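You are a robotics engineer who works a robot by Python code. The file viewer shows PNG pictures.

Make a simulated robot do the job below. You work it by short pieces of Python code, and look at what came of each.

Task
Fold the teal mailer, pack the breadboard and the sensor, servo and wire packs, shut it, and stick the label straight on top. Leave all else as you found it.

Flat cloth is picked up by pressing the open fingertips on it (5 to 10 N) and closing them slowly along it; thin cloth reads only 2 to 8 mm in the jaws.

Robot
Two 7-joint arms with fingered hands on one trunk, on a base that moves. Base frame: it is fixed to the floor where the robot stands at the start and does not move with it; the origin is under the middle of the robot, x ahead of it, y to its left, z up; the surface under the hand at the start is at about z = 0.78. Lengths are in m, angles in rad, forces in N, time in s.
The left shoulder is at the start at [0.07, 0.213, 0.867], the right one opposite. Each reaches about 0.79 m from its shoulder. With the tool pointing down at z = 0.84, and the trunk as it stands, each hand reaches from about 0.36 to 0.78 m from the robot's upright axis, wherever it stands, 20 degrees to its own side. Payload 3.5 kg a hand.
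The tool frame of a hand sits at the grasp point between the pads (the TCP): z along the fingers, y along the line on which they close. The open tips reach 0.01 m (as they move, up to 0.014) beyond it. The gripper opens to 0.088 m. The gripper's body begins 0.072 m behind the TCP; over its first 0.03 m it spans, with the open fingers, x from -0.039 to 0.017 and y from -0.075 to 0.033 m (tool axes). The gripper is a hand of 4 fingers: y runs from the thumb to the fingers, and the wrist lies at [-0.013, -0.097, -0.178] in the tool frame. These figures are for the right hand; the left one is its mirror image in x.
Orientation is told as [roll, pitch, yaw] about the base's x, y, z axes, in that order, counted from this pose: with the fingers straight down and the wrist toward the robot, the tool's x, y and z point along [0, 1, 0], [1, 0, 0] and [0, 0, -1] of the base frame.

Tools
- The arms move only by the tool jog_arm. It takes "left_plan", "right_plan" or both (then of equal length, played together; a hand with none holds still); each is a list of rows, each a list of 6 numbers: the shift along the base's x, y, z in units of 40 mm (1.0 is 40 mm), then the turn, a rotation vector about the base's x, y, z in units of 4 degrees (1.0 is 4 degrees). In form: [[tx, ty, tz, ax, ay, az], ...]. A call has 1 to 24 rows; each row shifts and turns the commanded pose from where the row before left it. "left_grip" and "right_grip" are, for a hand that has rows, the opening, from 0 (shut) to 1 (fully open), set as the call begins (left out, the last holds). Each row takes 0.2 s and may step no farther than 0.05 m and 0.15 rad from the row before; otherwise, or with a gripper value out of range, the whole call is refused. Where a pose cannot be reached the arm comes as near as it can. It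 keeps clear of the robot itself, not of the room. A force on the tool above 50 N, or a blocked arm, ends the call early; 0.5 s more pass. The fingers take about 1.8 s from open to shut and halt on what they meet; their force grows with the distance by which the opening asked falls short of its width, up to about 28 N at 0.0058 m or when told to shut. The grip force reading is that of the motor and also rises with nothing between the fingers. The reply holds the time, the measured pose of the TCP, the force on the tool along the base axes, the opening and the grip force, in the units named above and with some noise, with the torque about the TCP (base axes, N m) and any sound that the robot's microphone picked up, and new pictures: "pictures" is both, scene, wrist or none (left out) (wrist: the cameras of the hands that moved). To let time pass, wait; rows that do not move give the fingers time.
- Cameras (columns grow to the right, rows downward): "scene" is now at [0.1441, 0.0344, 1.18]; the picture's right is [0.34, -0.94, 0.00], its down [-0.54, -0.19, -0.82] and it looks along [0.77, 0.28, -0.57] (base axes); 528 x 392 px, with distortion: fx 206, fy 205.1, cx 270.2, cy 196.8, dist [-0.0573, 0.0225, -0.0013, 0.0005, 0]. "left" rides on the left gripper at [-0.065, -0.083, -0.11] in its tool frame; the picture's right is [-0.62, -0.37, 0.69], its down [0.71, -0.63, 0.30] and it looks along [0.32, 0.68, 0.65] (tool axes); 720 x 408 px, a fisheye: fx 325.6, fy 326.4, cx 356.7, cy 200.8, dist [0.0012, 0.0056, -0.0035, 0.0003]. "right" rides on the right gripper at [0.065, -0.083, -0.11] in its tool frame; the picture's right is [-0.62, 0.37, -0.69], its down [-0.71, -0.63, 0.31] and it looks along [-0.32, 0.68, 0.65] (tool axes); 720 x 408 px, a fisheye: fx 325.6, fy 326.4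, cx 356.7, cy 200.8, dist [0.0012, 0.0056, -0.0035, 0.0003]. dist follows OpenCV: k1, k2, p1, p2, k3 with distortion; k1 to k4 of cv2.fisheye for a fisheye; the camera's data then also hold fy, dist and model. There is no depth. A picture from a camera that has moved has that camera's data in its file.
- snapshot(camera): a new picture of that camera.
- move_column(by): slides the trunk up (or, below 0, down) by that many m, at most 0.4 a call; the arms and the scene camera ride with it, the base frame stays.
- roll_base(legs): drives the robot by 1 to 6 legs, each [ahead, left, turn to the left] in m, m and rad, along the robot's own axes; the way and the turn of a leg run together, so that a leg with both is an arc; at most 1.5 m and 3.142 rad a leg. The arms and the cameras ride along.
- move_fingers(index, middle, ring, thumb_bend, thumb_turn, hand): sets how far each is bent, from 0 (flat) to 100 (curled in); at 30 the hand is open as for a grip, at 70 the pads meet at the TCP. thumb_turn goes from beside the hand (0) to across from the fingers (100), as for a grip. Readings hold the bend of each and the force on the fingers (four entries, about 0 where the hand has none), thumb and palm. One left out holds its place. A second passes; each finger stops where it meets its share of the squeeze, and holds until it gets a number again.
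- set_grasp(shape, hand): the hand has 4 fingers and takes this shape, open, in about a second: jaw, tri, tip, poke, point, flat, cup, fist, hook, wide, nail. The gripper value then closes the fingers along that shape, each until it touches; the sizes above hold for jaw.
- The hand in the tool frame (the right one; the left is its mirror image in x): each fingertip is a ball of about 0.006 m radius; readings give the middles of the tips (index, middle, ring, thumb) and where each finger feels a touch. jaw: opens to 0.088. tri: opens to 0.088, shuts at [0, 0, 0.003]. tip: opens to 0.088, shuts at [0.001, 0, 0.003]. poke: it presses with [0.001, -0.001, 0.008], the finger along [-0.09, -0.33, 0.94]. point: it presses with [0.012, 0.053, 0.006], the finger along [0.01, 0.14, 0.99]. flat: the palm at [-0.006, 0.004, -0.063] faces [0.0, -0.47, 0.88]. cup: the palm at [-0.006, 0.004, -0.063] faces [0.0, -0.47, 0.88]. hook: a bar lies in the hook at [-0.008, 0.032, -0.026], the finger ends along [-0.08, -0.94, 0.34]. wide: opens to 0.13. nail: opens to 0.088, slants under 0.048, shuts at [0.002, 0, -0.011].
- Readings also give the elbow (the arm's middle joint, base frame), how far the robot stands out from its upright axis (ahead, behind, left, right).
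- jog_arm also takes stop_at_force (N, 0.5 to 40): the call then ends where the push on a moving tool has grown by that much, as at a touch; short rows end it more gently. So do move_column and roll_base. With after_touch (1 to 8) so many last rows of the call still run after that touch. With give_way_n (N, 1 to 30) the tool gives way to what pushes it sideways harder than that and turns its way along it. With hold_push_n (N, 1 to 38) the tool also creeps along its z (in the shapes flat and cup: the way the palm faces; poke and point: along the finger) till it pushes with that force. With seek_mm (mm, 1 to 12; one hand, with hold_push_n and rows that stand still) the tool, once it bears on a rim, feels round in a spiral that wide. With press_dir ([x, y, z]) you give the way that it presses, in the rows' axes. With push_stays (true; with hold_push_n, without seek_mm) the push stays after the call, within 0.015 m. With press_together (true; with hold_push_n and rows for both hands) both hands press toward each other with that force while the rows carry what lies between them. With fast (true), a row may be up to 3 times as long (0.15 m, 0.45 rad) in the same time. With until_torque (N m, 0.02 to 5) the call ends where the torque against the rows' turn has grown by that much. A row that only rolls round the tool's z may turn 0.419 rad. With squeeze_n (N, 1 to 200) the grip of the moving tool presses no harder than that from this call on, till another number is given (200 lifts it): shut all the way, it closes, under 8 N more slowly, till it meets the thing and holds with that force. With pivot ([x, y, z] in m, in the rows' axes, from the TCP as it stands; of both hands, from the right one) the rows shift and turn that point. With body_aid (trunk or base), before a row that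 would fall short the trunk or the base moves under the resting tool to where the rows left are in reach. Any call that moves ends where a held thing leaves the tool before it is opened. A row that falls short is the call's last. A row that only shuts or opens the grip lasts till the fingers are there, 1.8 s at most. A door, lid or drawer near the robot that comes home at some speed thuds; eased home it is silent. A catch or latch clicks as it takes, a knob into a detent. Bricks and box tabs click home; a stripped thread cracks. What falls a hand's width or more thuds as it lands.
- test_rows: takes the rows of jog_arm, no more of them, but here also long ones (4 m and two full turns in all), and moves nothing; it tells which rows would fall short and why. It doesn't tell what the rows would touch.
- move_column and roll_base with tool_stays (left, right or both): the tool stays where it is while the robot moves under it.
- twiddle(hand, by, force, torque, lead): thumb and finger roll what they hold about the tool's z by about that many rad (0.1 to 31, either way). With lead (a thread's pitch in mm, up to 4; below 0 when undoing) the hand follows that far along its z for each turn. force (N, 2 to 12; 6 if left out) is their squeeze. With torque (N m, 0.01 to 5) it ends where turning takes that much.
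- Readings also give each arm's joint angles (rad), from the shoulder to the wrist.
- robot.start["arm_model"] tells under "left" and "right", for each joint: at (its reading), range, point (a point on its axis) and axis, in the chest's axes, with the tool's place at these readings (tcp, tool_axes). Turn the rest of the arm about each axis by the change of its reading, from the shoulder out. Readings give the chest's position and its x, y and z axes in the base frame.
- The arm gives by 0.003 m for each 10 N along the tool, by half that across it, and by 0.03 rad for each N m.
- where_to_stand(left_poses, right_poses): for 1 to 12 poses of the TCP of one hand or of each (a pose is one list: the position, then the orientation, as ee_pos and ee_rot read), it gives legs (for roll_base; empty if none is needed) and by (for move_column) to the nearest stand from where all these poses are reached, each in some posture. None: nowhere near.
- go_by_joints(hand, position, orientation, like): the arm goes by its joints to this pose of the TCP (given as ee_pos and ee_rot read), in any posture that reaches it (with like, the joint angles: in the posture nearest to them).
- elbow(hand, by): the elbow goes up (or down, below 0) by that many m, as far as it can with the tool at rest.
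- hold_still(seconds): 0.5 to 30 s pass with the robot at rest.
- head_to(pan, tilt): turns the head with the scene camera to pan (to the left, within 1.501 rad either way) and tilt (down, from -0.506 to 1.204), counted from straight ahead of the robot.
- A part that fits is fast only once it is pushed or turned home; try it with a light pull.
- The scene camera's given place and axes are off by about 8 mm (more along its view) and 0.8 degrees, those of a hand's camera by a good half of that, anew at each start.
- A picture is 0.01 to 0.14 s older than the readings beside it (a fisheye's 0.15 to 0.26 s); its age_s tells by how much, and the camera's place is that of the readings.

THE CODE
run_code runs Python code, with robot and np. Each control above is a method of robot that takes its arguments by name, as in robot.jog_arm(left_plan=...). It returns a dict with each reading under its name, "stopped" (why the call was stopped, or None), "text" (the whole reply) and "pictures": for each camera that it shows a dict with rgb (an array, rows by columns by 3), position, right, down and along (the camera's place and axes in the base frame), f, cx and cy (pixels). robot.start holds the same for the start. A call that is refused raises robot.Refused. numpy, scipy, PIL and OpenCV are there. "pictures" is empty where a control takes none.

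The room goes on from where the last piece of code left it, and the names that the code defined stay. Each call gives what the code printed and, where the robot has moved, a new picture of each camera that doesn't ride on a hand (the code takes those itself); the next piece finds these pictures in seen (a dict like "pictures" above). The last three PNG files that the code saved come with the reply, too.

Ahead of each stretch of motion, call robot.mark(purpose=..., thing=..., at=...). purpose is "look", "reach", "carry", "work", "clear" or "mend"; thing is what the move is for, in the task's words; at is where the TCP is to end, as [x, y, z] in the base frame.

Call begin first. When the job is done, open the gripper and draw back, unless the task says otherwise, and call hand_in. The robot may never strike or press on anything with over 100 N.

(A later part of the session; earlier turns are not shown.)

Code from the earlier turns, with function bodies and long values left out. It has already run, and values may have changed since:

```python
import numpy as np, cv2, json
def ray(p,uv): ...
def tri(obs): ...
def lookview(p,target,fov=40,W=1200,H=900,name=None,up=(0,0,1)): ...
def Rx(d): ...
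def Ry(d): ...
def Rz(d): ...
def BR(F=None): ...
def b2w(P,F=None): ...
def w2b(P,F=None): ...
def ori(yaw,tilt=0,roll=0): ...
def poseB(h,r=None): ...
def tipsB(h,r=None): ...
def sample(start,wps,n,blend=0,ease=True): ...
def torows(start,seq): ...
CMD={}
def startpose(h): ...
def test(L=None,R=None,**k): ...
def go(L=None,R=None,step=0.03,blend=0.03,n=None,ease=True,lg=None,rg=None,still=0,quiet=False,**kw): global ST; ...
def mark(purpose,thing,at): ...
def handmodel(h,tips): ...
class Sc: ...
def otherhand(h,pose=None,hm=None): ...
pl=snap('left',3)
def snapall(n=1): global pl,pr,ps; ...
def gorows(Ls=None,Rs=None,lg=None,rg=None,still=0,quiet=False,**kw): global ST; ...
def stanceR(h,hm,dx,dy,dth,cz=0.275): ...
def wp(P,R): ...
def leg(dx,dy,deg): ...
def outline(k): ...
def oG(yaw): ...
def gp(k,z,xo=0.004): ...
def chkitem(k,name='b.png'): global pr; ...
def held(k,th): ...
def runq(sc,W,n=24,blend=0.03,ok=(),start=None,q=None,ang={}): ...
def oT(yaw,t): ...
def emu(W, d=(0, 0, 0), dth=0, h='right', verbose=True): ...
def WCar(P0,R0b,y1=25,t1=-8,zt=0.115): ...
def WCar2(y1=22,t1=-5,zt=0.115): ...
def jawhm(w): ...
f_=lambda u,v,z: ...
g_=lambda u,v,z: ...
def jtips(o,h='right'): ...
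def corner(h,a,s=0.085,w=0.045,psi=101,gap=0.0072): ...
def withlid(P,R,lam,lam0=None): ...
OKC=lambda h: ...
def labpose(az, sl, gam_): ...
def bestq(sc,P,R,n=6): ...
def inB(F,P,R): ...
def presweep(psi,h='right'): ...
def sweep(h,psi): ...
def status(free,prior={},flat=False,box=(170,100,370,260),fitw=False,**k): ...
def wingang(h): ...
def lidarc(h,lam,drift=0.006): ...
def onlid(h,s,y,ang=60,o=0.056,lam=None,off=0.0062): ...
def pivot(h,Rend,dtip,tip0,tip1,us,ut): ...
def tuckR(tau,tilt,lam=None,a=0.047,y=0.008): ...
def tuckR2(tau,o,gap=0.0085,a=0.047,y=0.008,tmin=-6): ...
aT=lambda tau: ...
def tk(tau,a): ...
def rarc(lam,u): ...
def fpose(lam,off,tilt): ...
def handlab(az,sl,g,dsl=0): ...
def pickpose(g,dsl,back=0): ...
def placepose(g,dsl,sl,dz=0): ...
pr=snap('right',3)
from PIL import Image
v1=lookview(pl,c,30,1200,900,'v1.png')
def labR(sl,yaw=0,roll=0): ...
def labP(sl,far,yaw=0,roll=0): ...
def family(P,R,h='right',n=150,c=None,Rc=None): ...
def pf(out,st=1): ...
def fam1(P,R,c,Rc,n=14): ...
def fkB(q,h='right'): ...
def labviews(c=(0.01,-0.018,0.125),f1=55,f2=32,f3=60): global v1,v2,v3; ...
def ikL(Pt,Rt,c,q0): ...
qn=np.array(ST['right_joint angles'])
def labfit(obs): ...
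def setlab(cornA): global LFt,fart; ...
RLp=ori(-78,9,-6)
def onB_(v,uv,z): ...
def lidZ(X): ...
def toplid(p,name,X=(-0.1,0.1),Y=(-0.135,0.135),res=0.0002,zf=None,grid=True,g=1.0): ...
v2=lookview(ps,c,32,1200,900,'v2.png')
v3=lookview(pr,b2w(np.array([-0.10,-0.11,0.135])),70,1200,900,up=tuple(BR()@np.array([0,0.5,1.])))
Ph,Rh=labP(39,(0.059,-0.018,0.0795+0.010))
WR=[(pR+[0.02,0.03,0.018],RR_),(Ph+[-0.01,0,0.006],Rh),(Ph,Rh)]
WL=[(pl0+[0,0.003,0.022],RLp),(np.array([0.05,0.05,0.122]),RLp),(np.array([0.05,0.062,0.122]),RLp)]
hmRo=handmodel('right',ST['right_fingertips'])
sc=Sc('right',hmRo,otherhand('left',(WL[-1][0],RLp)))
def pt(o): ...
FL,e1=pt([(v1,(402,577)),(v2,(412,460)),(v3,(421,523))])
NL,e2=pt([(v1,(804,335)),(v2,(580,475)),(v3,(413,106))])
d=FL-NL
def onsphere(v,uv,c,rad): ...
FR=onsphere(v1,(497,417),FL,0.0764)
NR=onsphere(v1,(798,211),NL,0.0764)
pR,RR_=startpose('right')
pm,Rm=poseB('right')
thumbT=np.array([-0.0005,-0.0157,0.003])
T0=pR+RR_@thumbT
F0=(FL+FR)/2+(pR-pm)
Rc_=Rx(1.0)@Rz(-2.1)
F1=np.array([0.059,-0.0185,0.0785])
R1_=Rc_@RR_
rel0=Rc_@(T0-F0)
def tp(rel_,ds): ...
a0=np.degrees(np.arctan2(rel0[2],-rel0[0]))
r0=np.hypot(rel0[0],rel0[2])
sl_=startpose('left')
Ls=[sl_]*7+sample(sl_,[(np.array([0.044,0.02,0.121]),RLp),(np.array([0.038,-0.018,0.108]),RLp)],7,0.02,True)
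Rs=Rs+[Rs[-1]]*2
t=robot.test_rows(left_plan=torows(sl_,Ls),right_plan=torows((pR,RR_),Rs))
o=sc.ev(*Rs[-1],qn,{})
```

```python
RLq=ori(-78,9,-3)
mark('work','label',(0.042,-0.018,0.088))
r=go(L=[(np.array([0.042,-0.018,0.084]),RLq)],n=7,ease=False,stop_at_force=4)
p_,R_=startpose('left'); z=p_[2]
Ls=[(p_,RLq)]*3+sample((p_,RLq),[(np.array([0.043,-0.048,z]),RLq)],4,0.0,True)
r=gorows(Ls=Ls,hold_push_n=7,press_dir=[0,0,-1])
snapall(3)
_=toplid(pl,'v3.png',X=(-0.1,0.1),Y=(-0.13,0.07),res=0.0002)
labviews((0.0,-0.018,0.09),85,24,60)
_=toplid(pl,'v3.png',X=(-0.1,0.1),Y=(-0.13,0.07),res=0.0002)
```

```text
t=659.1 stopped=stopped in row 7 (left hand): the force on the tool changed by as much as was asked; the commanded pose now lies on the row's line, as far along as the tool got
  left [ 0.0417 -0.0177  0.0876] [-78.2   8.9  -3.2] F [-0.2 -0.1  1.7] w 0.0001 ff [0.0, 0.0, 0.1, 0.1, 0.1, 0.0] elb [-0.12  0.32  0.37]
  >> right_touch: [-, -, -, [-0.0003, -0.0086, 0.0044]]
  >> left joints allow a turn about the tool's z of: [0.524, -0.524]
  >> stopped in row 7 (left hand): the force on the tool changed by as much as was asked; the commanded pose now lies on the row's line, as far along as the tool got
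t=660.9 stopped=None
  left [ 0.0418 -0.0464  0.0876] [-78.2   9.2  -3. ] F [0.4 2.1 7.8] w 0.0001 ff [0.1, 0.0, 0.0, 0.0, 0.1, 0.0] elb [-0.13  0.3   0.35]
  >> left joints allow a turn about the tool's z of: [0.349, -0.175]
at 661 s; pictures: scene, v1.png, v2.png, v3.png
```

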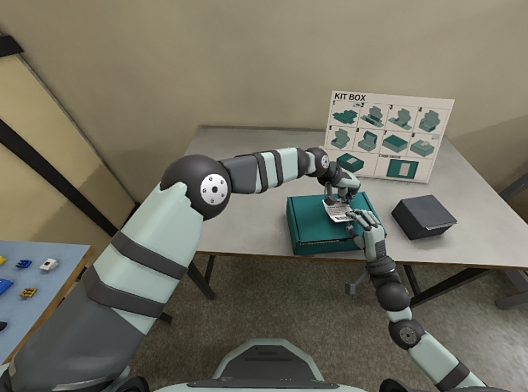

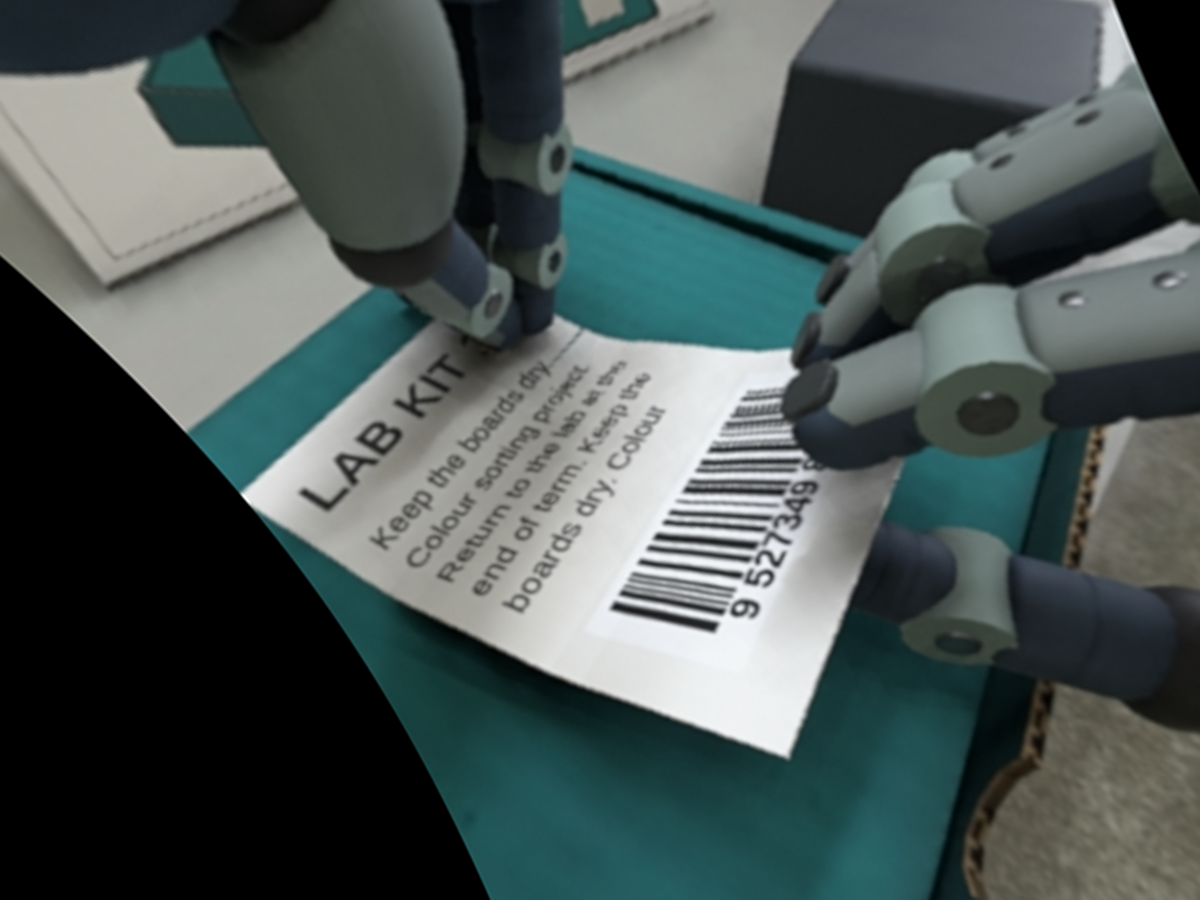

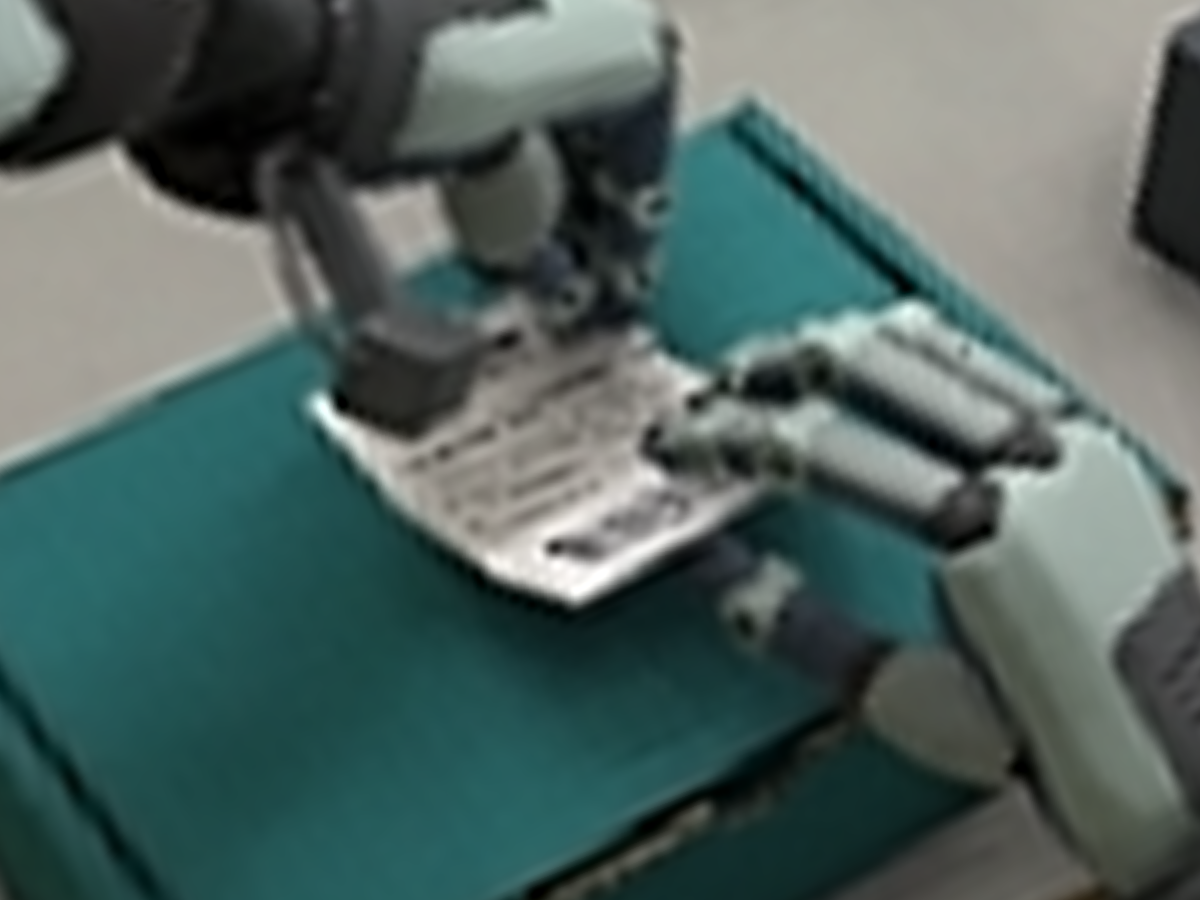

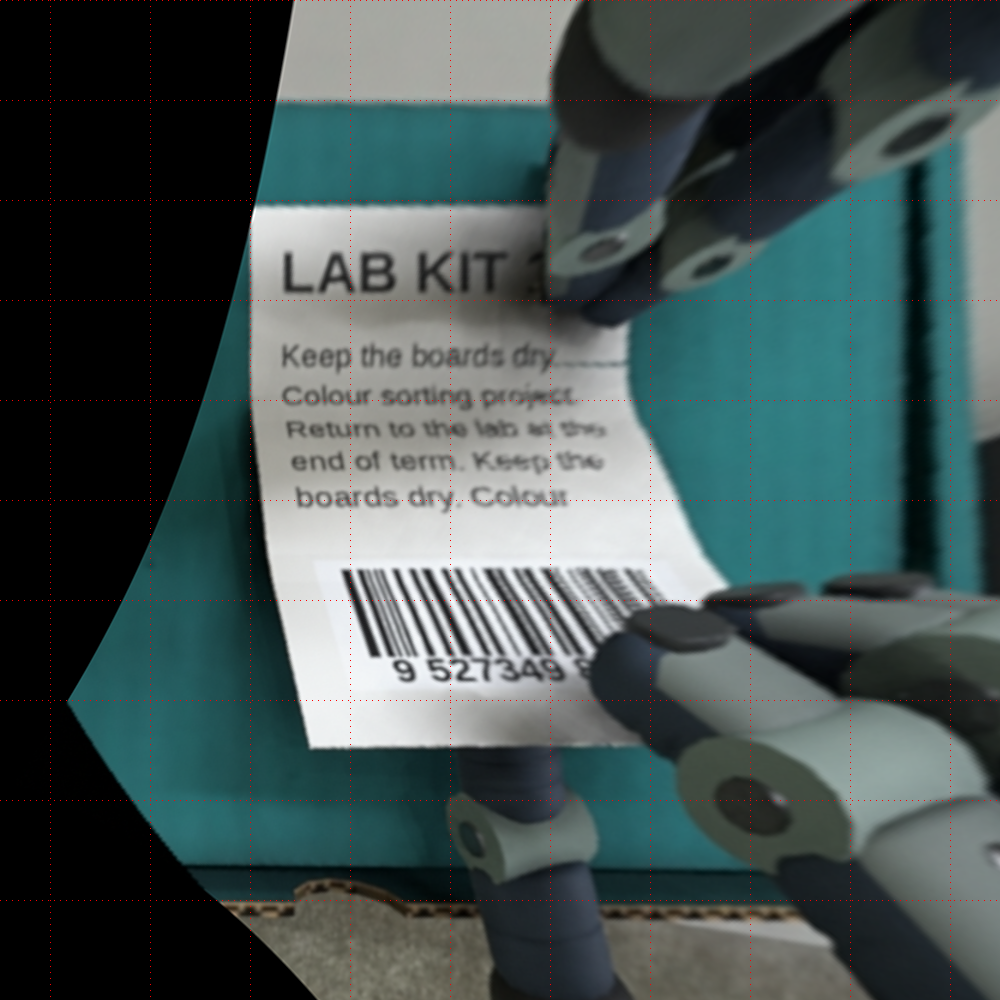

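```python
print(r['right_finger forces'],r.get('right_touch'),r['right_contact_force'],r['left_finger forces'],r['left_fingertips'])
print(np.round(tipsB('left'),4))
v3=lookview(pr,b2w(np.array([-0.035,-0.018,0.102])),45,1200,900); Image.fromarray((255*(v3['rgb']/255.)**0.5).astype(np.uint8)).save('v3.png')
v1=lookview(pl,b2w(np.array([-0.04,-0.018,0.102])),45,1200,900,'v1.png')
```

```text
[0.0, 0.0, 0.0, 0.0, 0.0, 0.1] None [-0.6, -0.1, -0.2] [0.1, 0.0, 0.0, 0.0, 0.1, 0.0] [[-0.0051, 0.0029, 0.0047], [0.0092, 0.0004, 0.0011], [0.0234, 0.0032, 0.0014], [-0.0008, -0.0023, 0.0024]]
[[ 0.0373 -0.051   0.0837]
 [ 0.0509 -0.0451  0.0861]
 [ 0.0653 -0.0451  0.0855]
 [ 0.0405 -0.0447  0.0849]]
at 661 s; pictures: v3.png, v1.png
```

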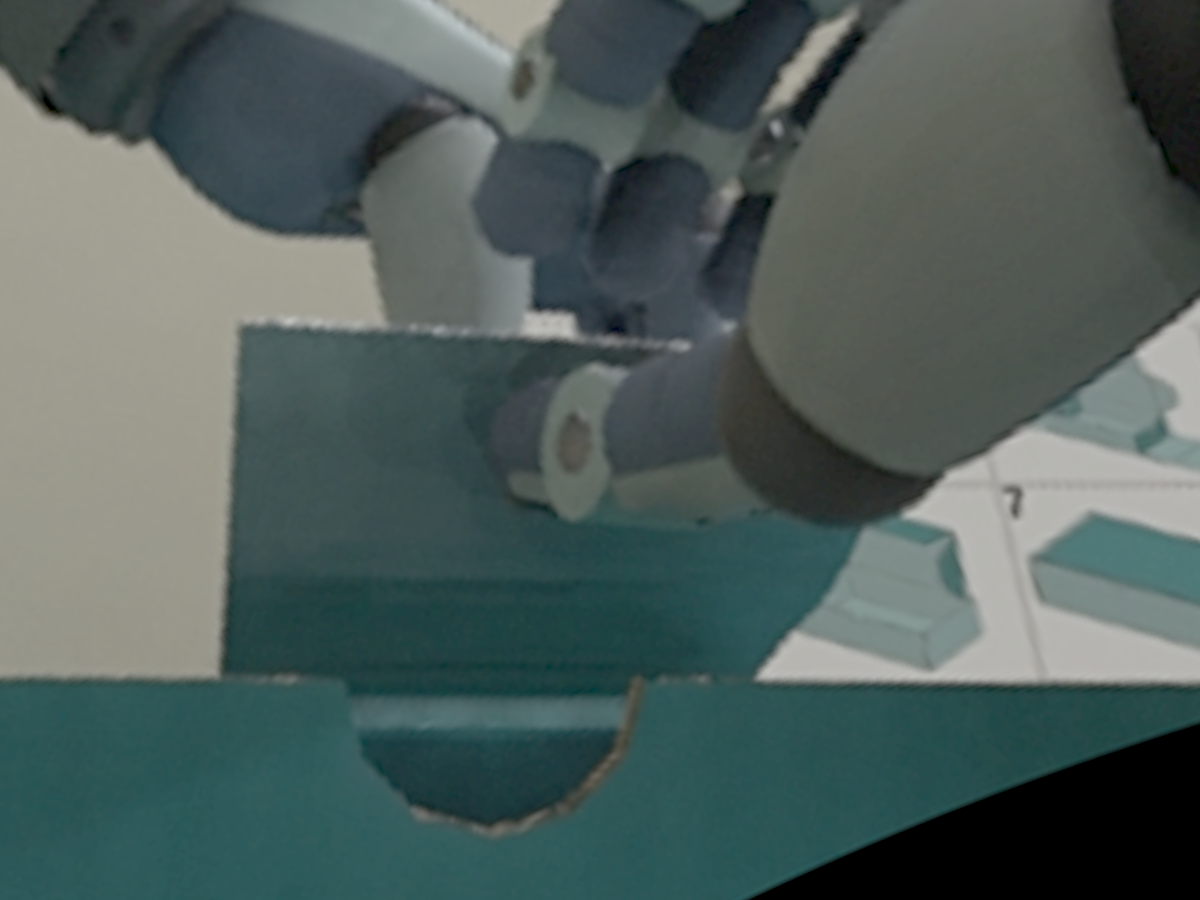

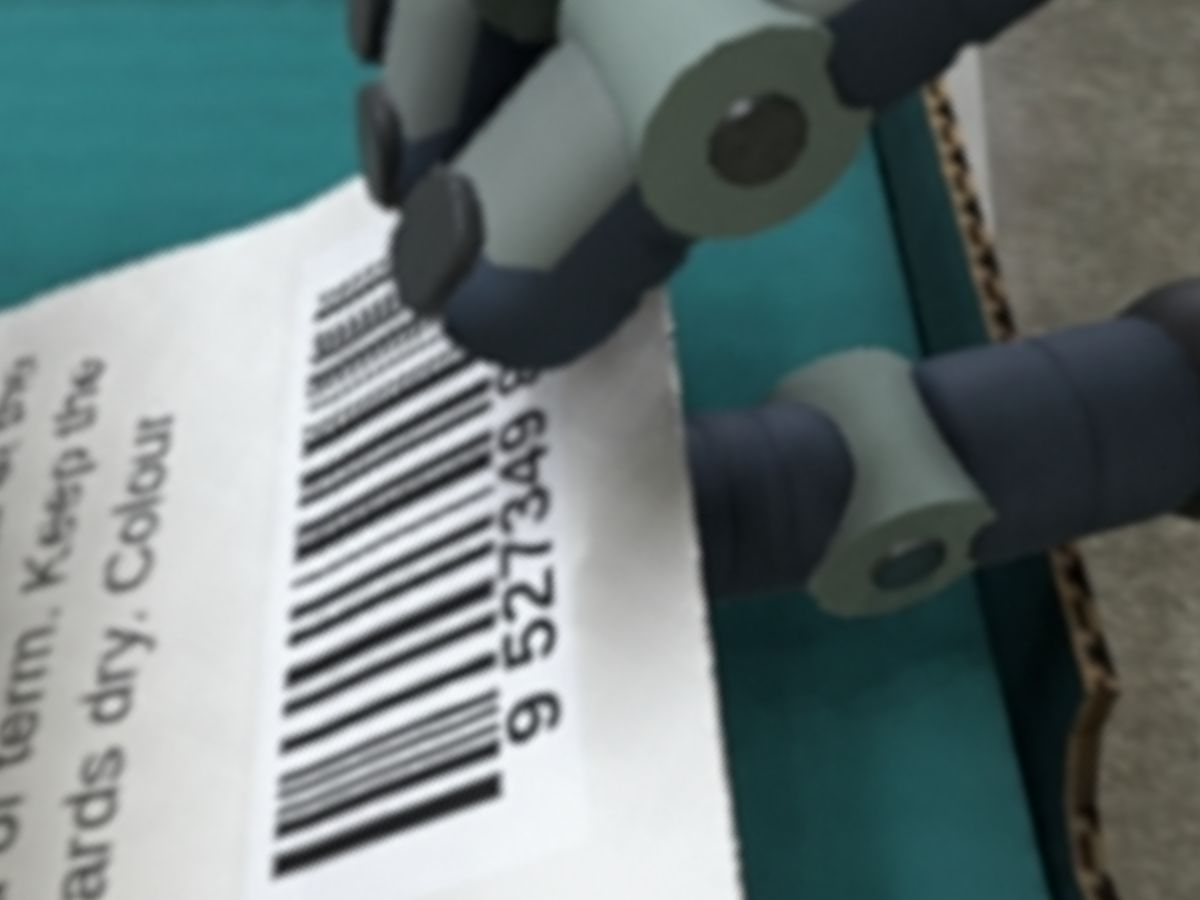

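```python
p_,R_=poseB('left'); z=p_[2]
CMD.pop('left',None)
Ls=sample((p_,RLq),[(np.array([0.029,-0.046,z]),RLq),(np.array([0.027,-0.018,z]),RLq)],6,0.008,True)
mark('work','label',(0.027,-0.018,z))
r=gorows(Ls=Ls,hold_push_n=7,press_dir=[0,0,-1],push_stays=True)
pR,RR_=startpose('right')
Pw=pR+[-0.034,-0.003,0.002]
sc=Sc('right',hmRo,otherhand('left')); runq(sc,[(Pw,RR_)],4)
mark('clear','label',Pw)
r=go(R=[(Pw,RR_)],n=6,ease=False,stop_at_force=3.5)
snapall(3)
labviews((-0.01,-0.018,0.09),85,24,60)
_=toplid(pl,'v3.png',X=(-0.1,0.1),Y=(-0.13,0.07),res=0.0002)
```

```text
t=662.6 stopped=None
  left [ 0.0279 -0.0185  0.0868] [-77.9   9.1  -2.9] F [-0.3 -1.8  6.3] w 0.0001 ff [0.0, 8.9, 0.0, 0.0, 0.0, 0.0] elb [-0.13  0.32  0.38]
  >> left_touch: [-, [0.0104, -0.0008, 0.0071], -, -]
  >> left joints allow a turn about the tool's z of: [0.698, -0.524]
[(9.7, 'front', 'thumb'), (9.2, 'front', 'thumb'), (8.7, 'front', 'thumb'), (11.4, 'front', 'thumb')]
jm 0.19 err 0.0 [ 2.6   2.28 -0.24  2.32 -0.59 -0.27 -2.4 ]
t=664.5 stopped=None
  right [-0.0736 -0.0178  0.1193] [-22.6  74.9  40.7] F [ 0.4 -0.5 -0.1] w 0.0138 ff [0.0, 0.0, 0.0, 0.0, 0.0, 0.0] elb [-0.52 -0.19  0.09]
  >> left_touch: [-, [0.011, -0.0008, 0.0075], -, -]
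  >> right joints allow a turn about the tool's z of: [0.698, -1.047]
at 665 s; pictures: scene, v1.png, v2.png, v3.png
```

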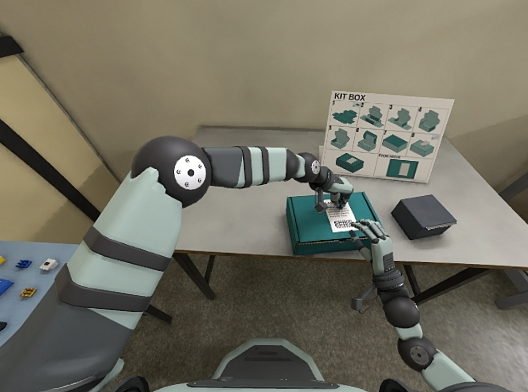

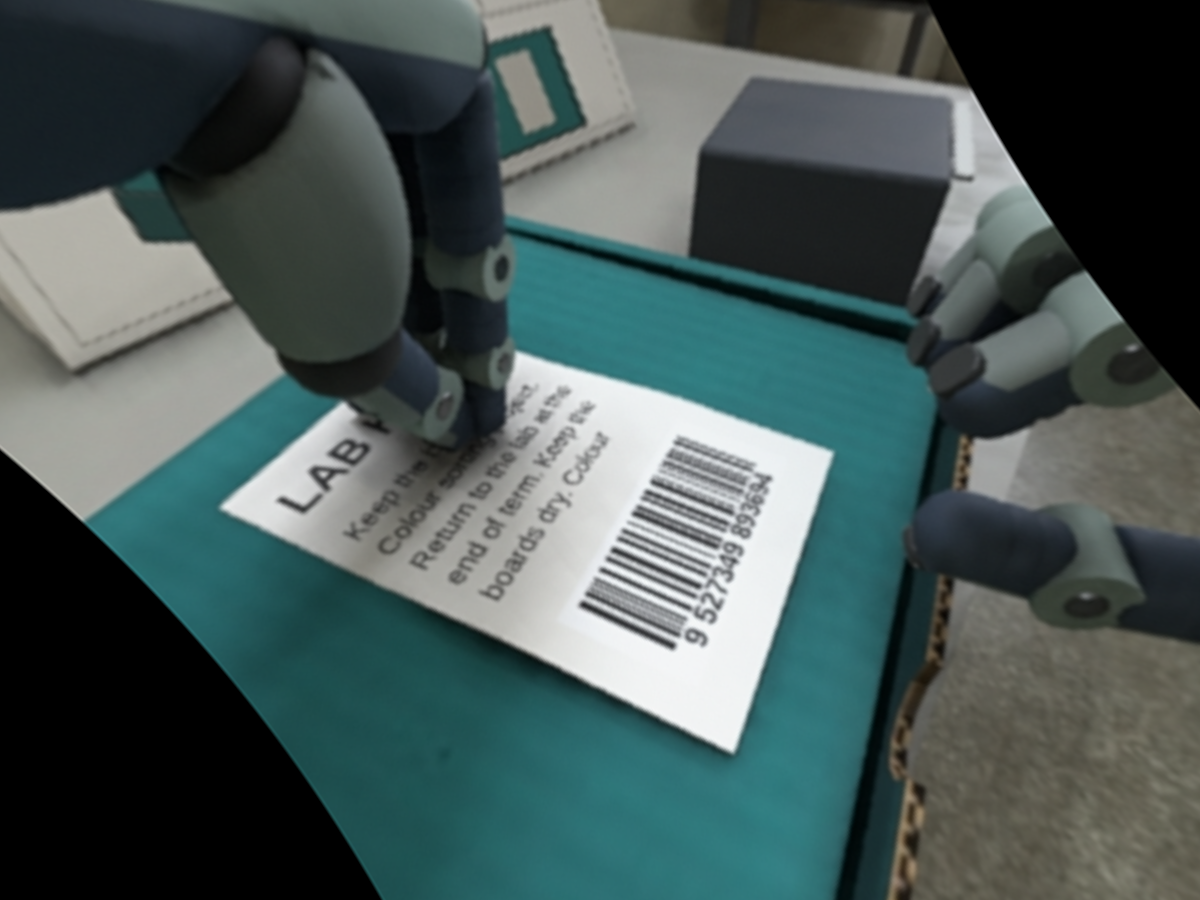

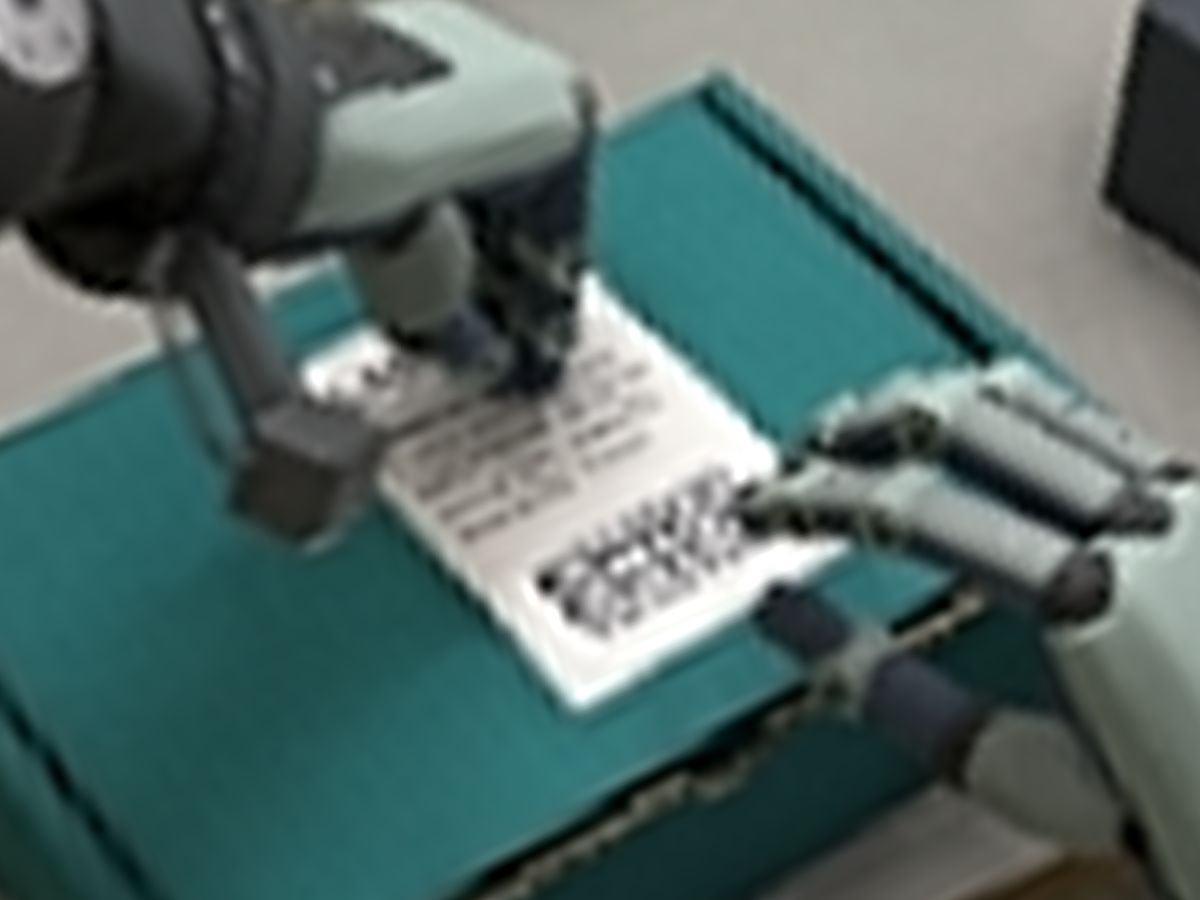

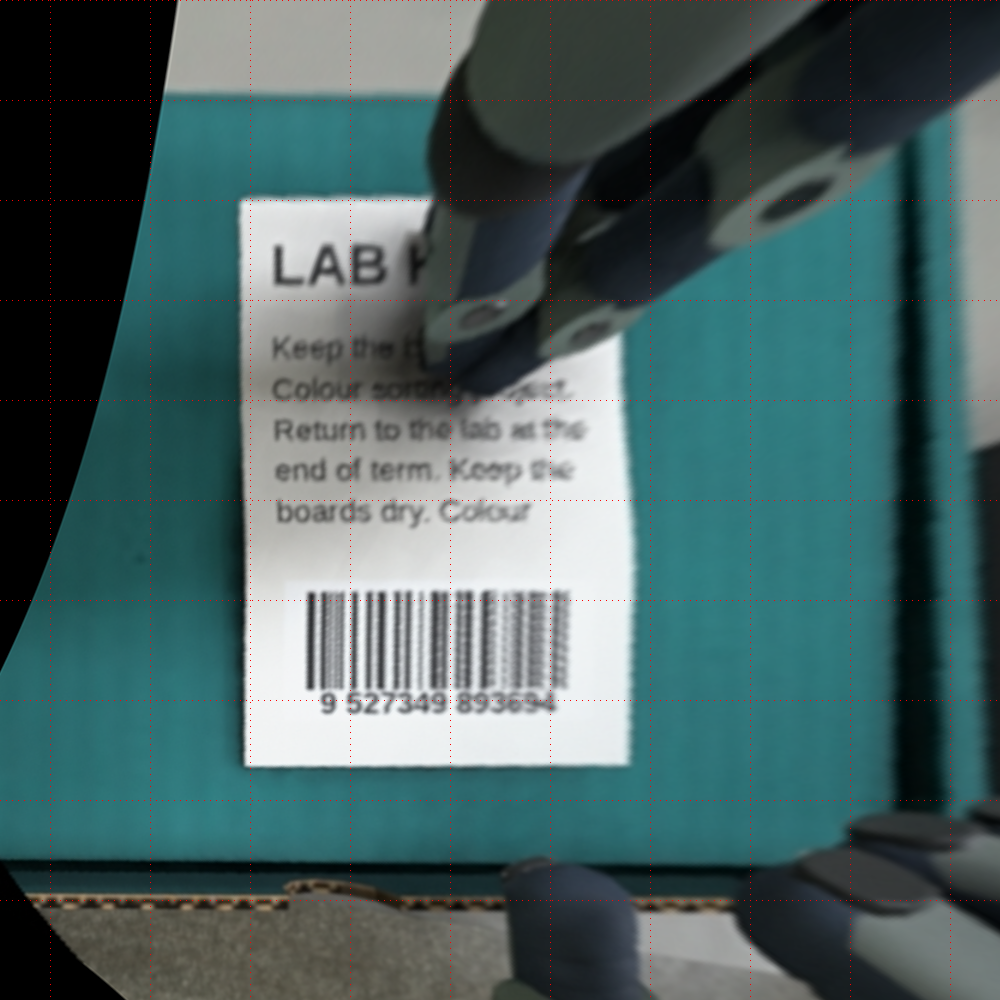

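```python
pR,RR_=startpose('right')
WR=[(pR+[-0.03,-0.015,0.025],RR_),(np.array([-0.165,-0.15,0.19]),RR_)]
test(R=WR,n=8)
sc=Sc('right',handmodel('right',jtips(0.088,'right')),otherhand('left')); runq(sc,WR,8)
sc=Sc('right',handmodel('right',jtips(0.04,'right')),otherhand('left')); runq(sc,WR,8)
p_,R_=poseB('left'); z=p_[2]; off=RLq@np.array([0.0107,-0.0008,0.007]); print(off)
def tc(x,y): return (np.array([x-off[0],y-off[1],z+(x-0.037)*0.028]),RLq)
path1=[tc(0.053,-0.008),tc(0.054,0.014),tc(0.036,0.014),tc(0.021,0.014),tc(0.021,-0.048),tc(0.004,-0.048),tc(0.004,0.014)]
path2=[tc(-0.013,0.014),tc(-0.013,-0.048),tc(-0.030,-0.048),tc(-0.030,0.014),tc(-0.046,0.014),tc(-0.046,-0.048)]
def polyrows(st,path,step=0.016):
    out=[];p=st[0]
    for q,R in path:
        n=max(1,int(np.ceil(np.linalg.norm(q-p)/step-0.15)))
        out+=[(p+(q-p)*(i+1)/n,R) for i in range(n)]; p=q
    return out
Ls1=polyrows((p_,RLq),path1); Ls2=polyrows(Ls1[-1],path2); print(len(Ls1),len(Ls2))
print(robot.test_rows(left_plan=torows((p_,RLq),Ls1))['text'].split('\n')[0])
print(robot.test_rows(left_plan=torows((p_,RLq),Ls2))['text'].split('\n')[0])
```

```text
8 rows: every row is in reach
right fingertips at the last pose, as now bent (base frame): [[0.469, 0.187, 0.985], [0.477, 0.175, 0.983], [0.483, 0.163, 0.981], [0.464, 0.182, 0.958]]
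[(3.0, 'front', 'thumbtip')]
jm 0.07 err 0.0 [ 1.61  2.19  0.71  2.34 -0.87 -0.51 -1.81]
[(15.1, 'front', 'thumbtip')]
jm 0.07 err 0.0 [ 1.61  2.19  0.71  2.34 -0.87 -0.51 -1.81]
[ 0.0102  0.0018 -0.0076]
14 15
every row is in reach
every row is in reach
at 665 s; pictures: scene
```

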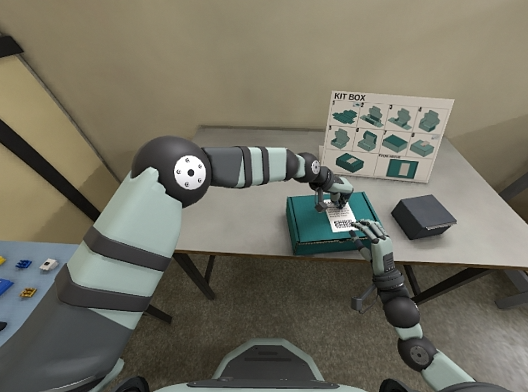

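```python
mark('clear','label',WR[-1][0])
Rs=[(pR+[-0.010,-0.003,0.010],RR_),(pR+[-0.026,-0.012,0.024],RR_),(pR+[-0.042,-0.03,0.036],RR_),(pR+[-0.056,-0.055,0.046],RR_),(pR+[-0.069,-0.082,0.056],RR_),(pR+[-0.08,-0.107,0.064],RR_),(pR+[-0.087,-0.124,0.069],RR_),(WR[-1][0],RR_)]
r=gorows(Rs=Rs,rg=1.0)
p_,R_=poseB('left'); CMD.pop('left',None)
mark('work','label',Ls1[-1][0])
r=gorows(Ls=polyrows((p_,RLq),path1),hold_push_n=6.5,press_dir=[0,0,-1])
snapall(3)
labviews((0.0,-0.018,0.08),90,24,60)
_=toplid(pl,'v3.png',X=(-0.1,0.1),Y=(-0.13,0.07),res=0.0002)
```

```text
t=667.4 stopped=None
  right [-0.1649 -0.1498  0.1905] [-22.7  75.1  40.9] F [-0.4 -0.1  0.5] w 0.0814 ff [0.0, 0.1, 0.1, 0.1, 0.0, 0.0] elb [-0.61 -0.2   0.23]
  >> left_touch: [-, [0.0109, -0.0008, 0.0065], -, -]
  >> right joints allow a turn about the tool's z of: [0.349, -1.571]
t=670.9 stopped=None
  left [-0.0057  0.0116  0.0866] [-77.9   9.1  -2.9] F [-0.6 -1.9  7.5] w 0.0001 ff [0.0, 9.7, 0.1, 0.0, 0.0, 0.0] elb [-0.14  0.35  0.42]
  >> left_touch: [-, [0.0108, -0.0013, 0.0058], -, -]
  >> left joints allow a turn about the tool's z of: [1.222, -0.698]
at 675 s; pictures: scene, v1.png, v2.png, v3.png
```

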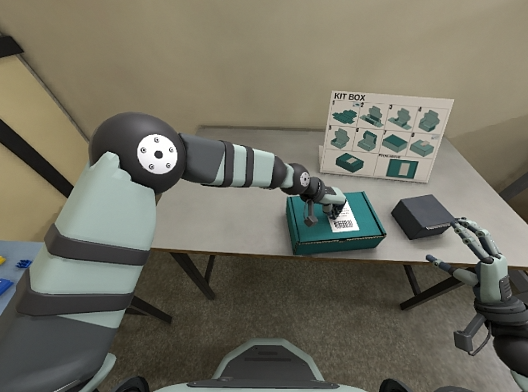

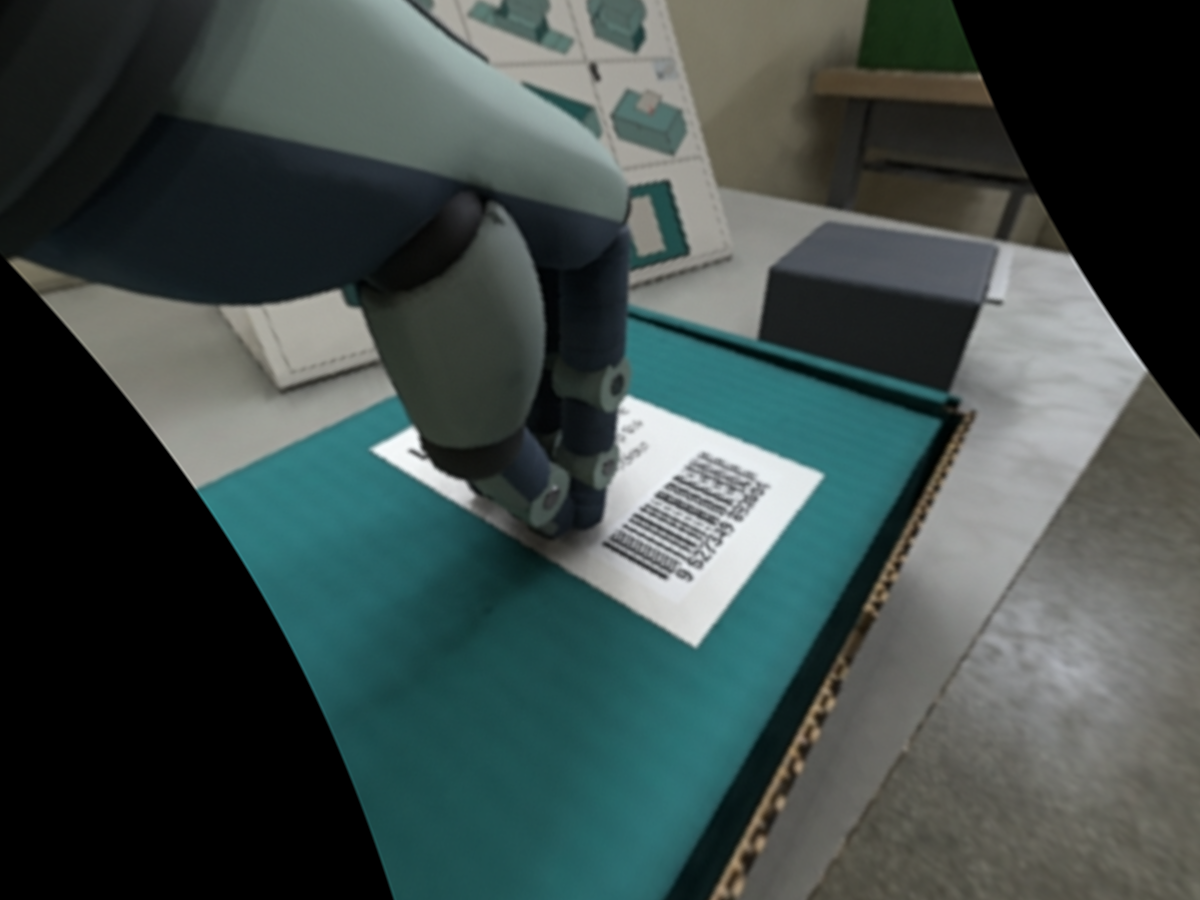

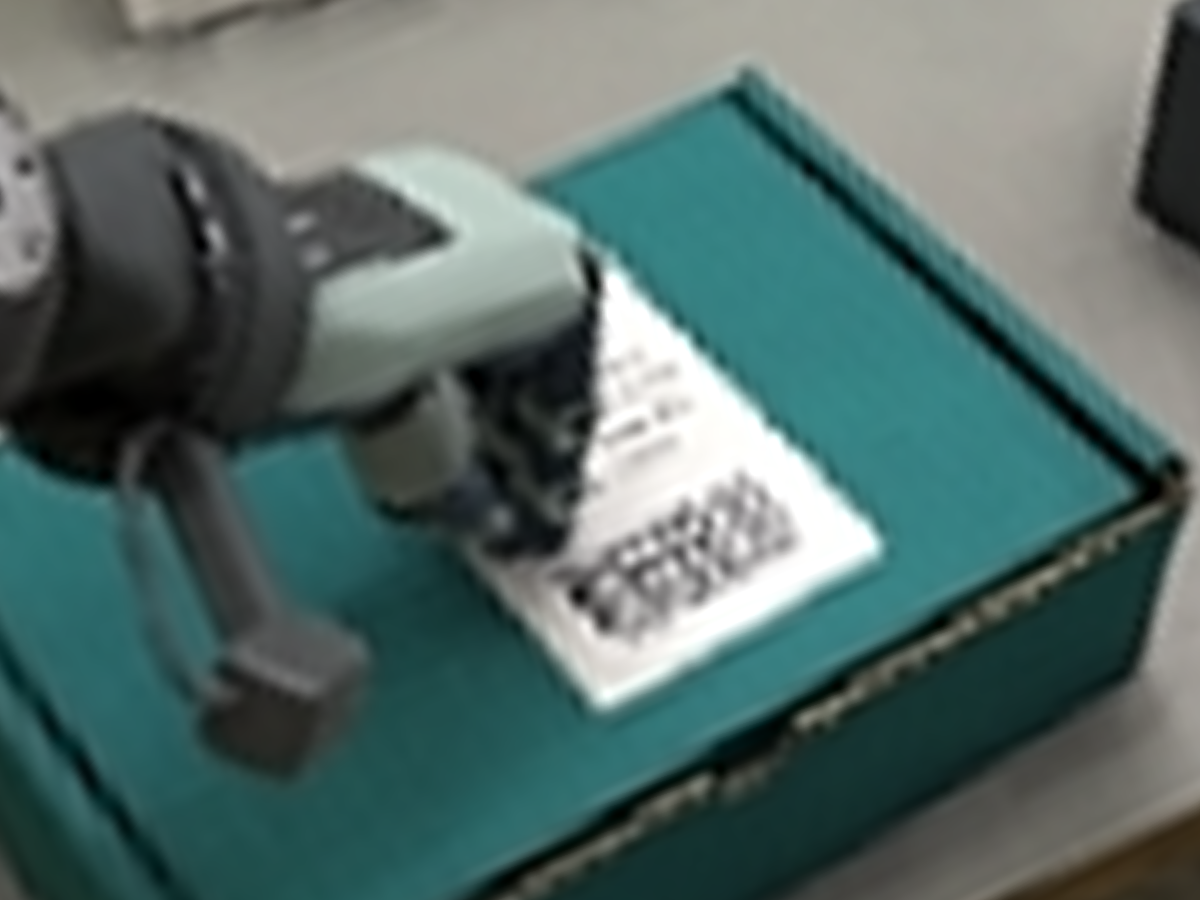

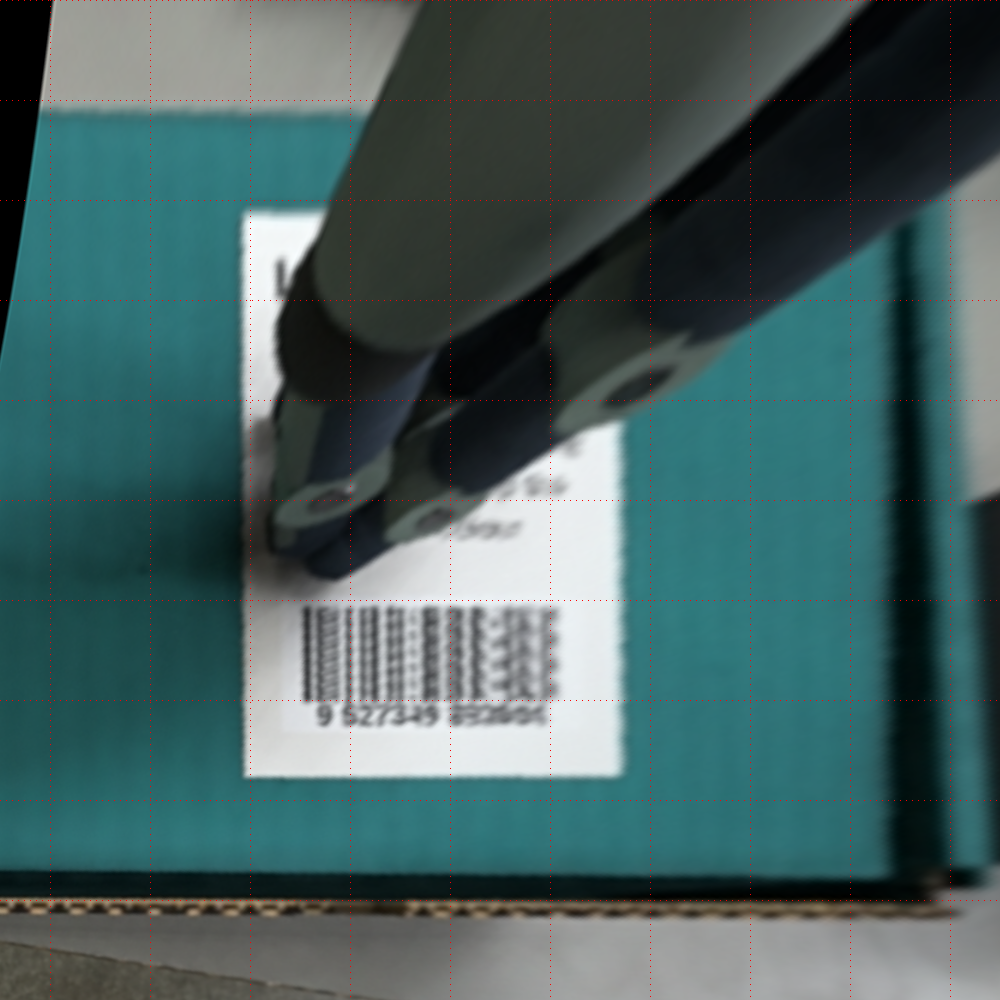

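```python
p_,R_=poseB('left'); CMD.pop('left',None)
dz=p_[2]-path1[-1][0][2]
P2=[(q+[0,0,dz],R) for q,R in path2]
mark('work','label',P2[-1][0])
r=gorows(Ls=polyrows((p_,RLq),P2),hold_push_n=6,press_dir=[0,0,-1])
snapall(3)
labviews((0.0,-0.018,0.08),90,26,60)
```

```text
t=679.0 stopped=None
  left [-0.0559 -0.0476  0.0829] [-77.8   8.9  -3. ] F [0.2 0.7 4.9] w 0.0001 ff [0.1, 0.0, 0.0, 0.0, 0.1, 0.0] elb [-0.15  0.31  0.41]
  >> left joints allow a turn about the tool's z of: [0.873, 0.0]
at 683 s; pictures: scene, v1.png, v2.png, v3.png
```

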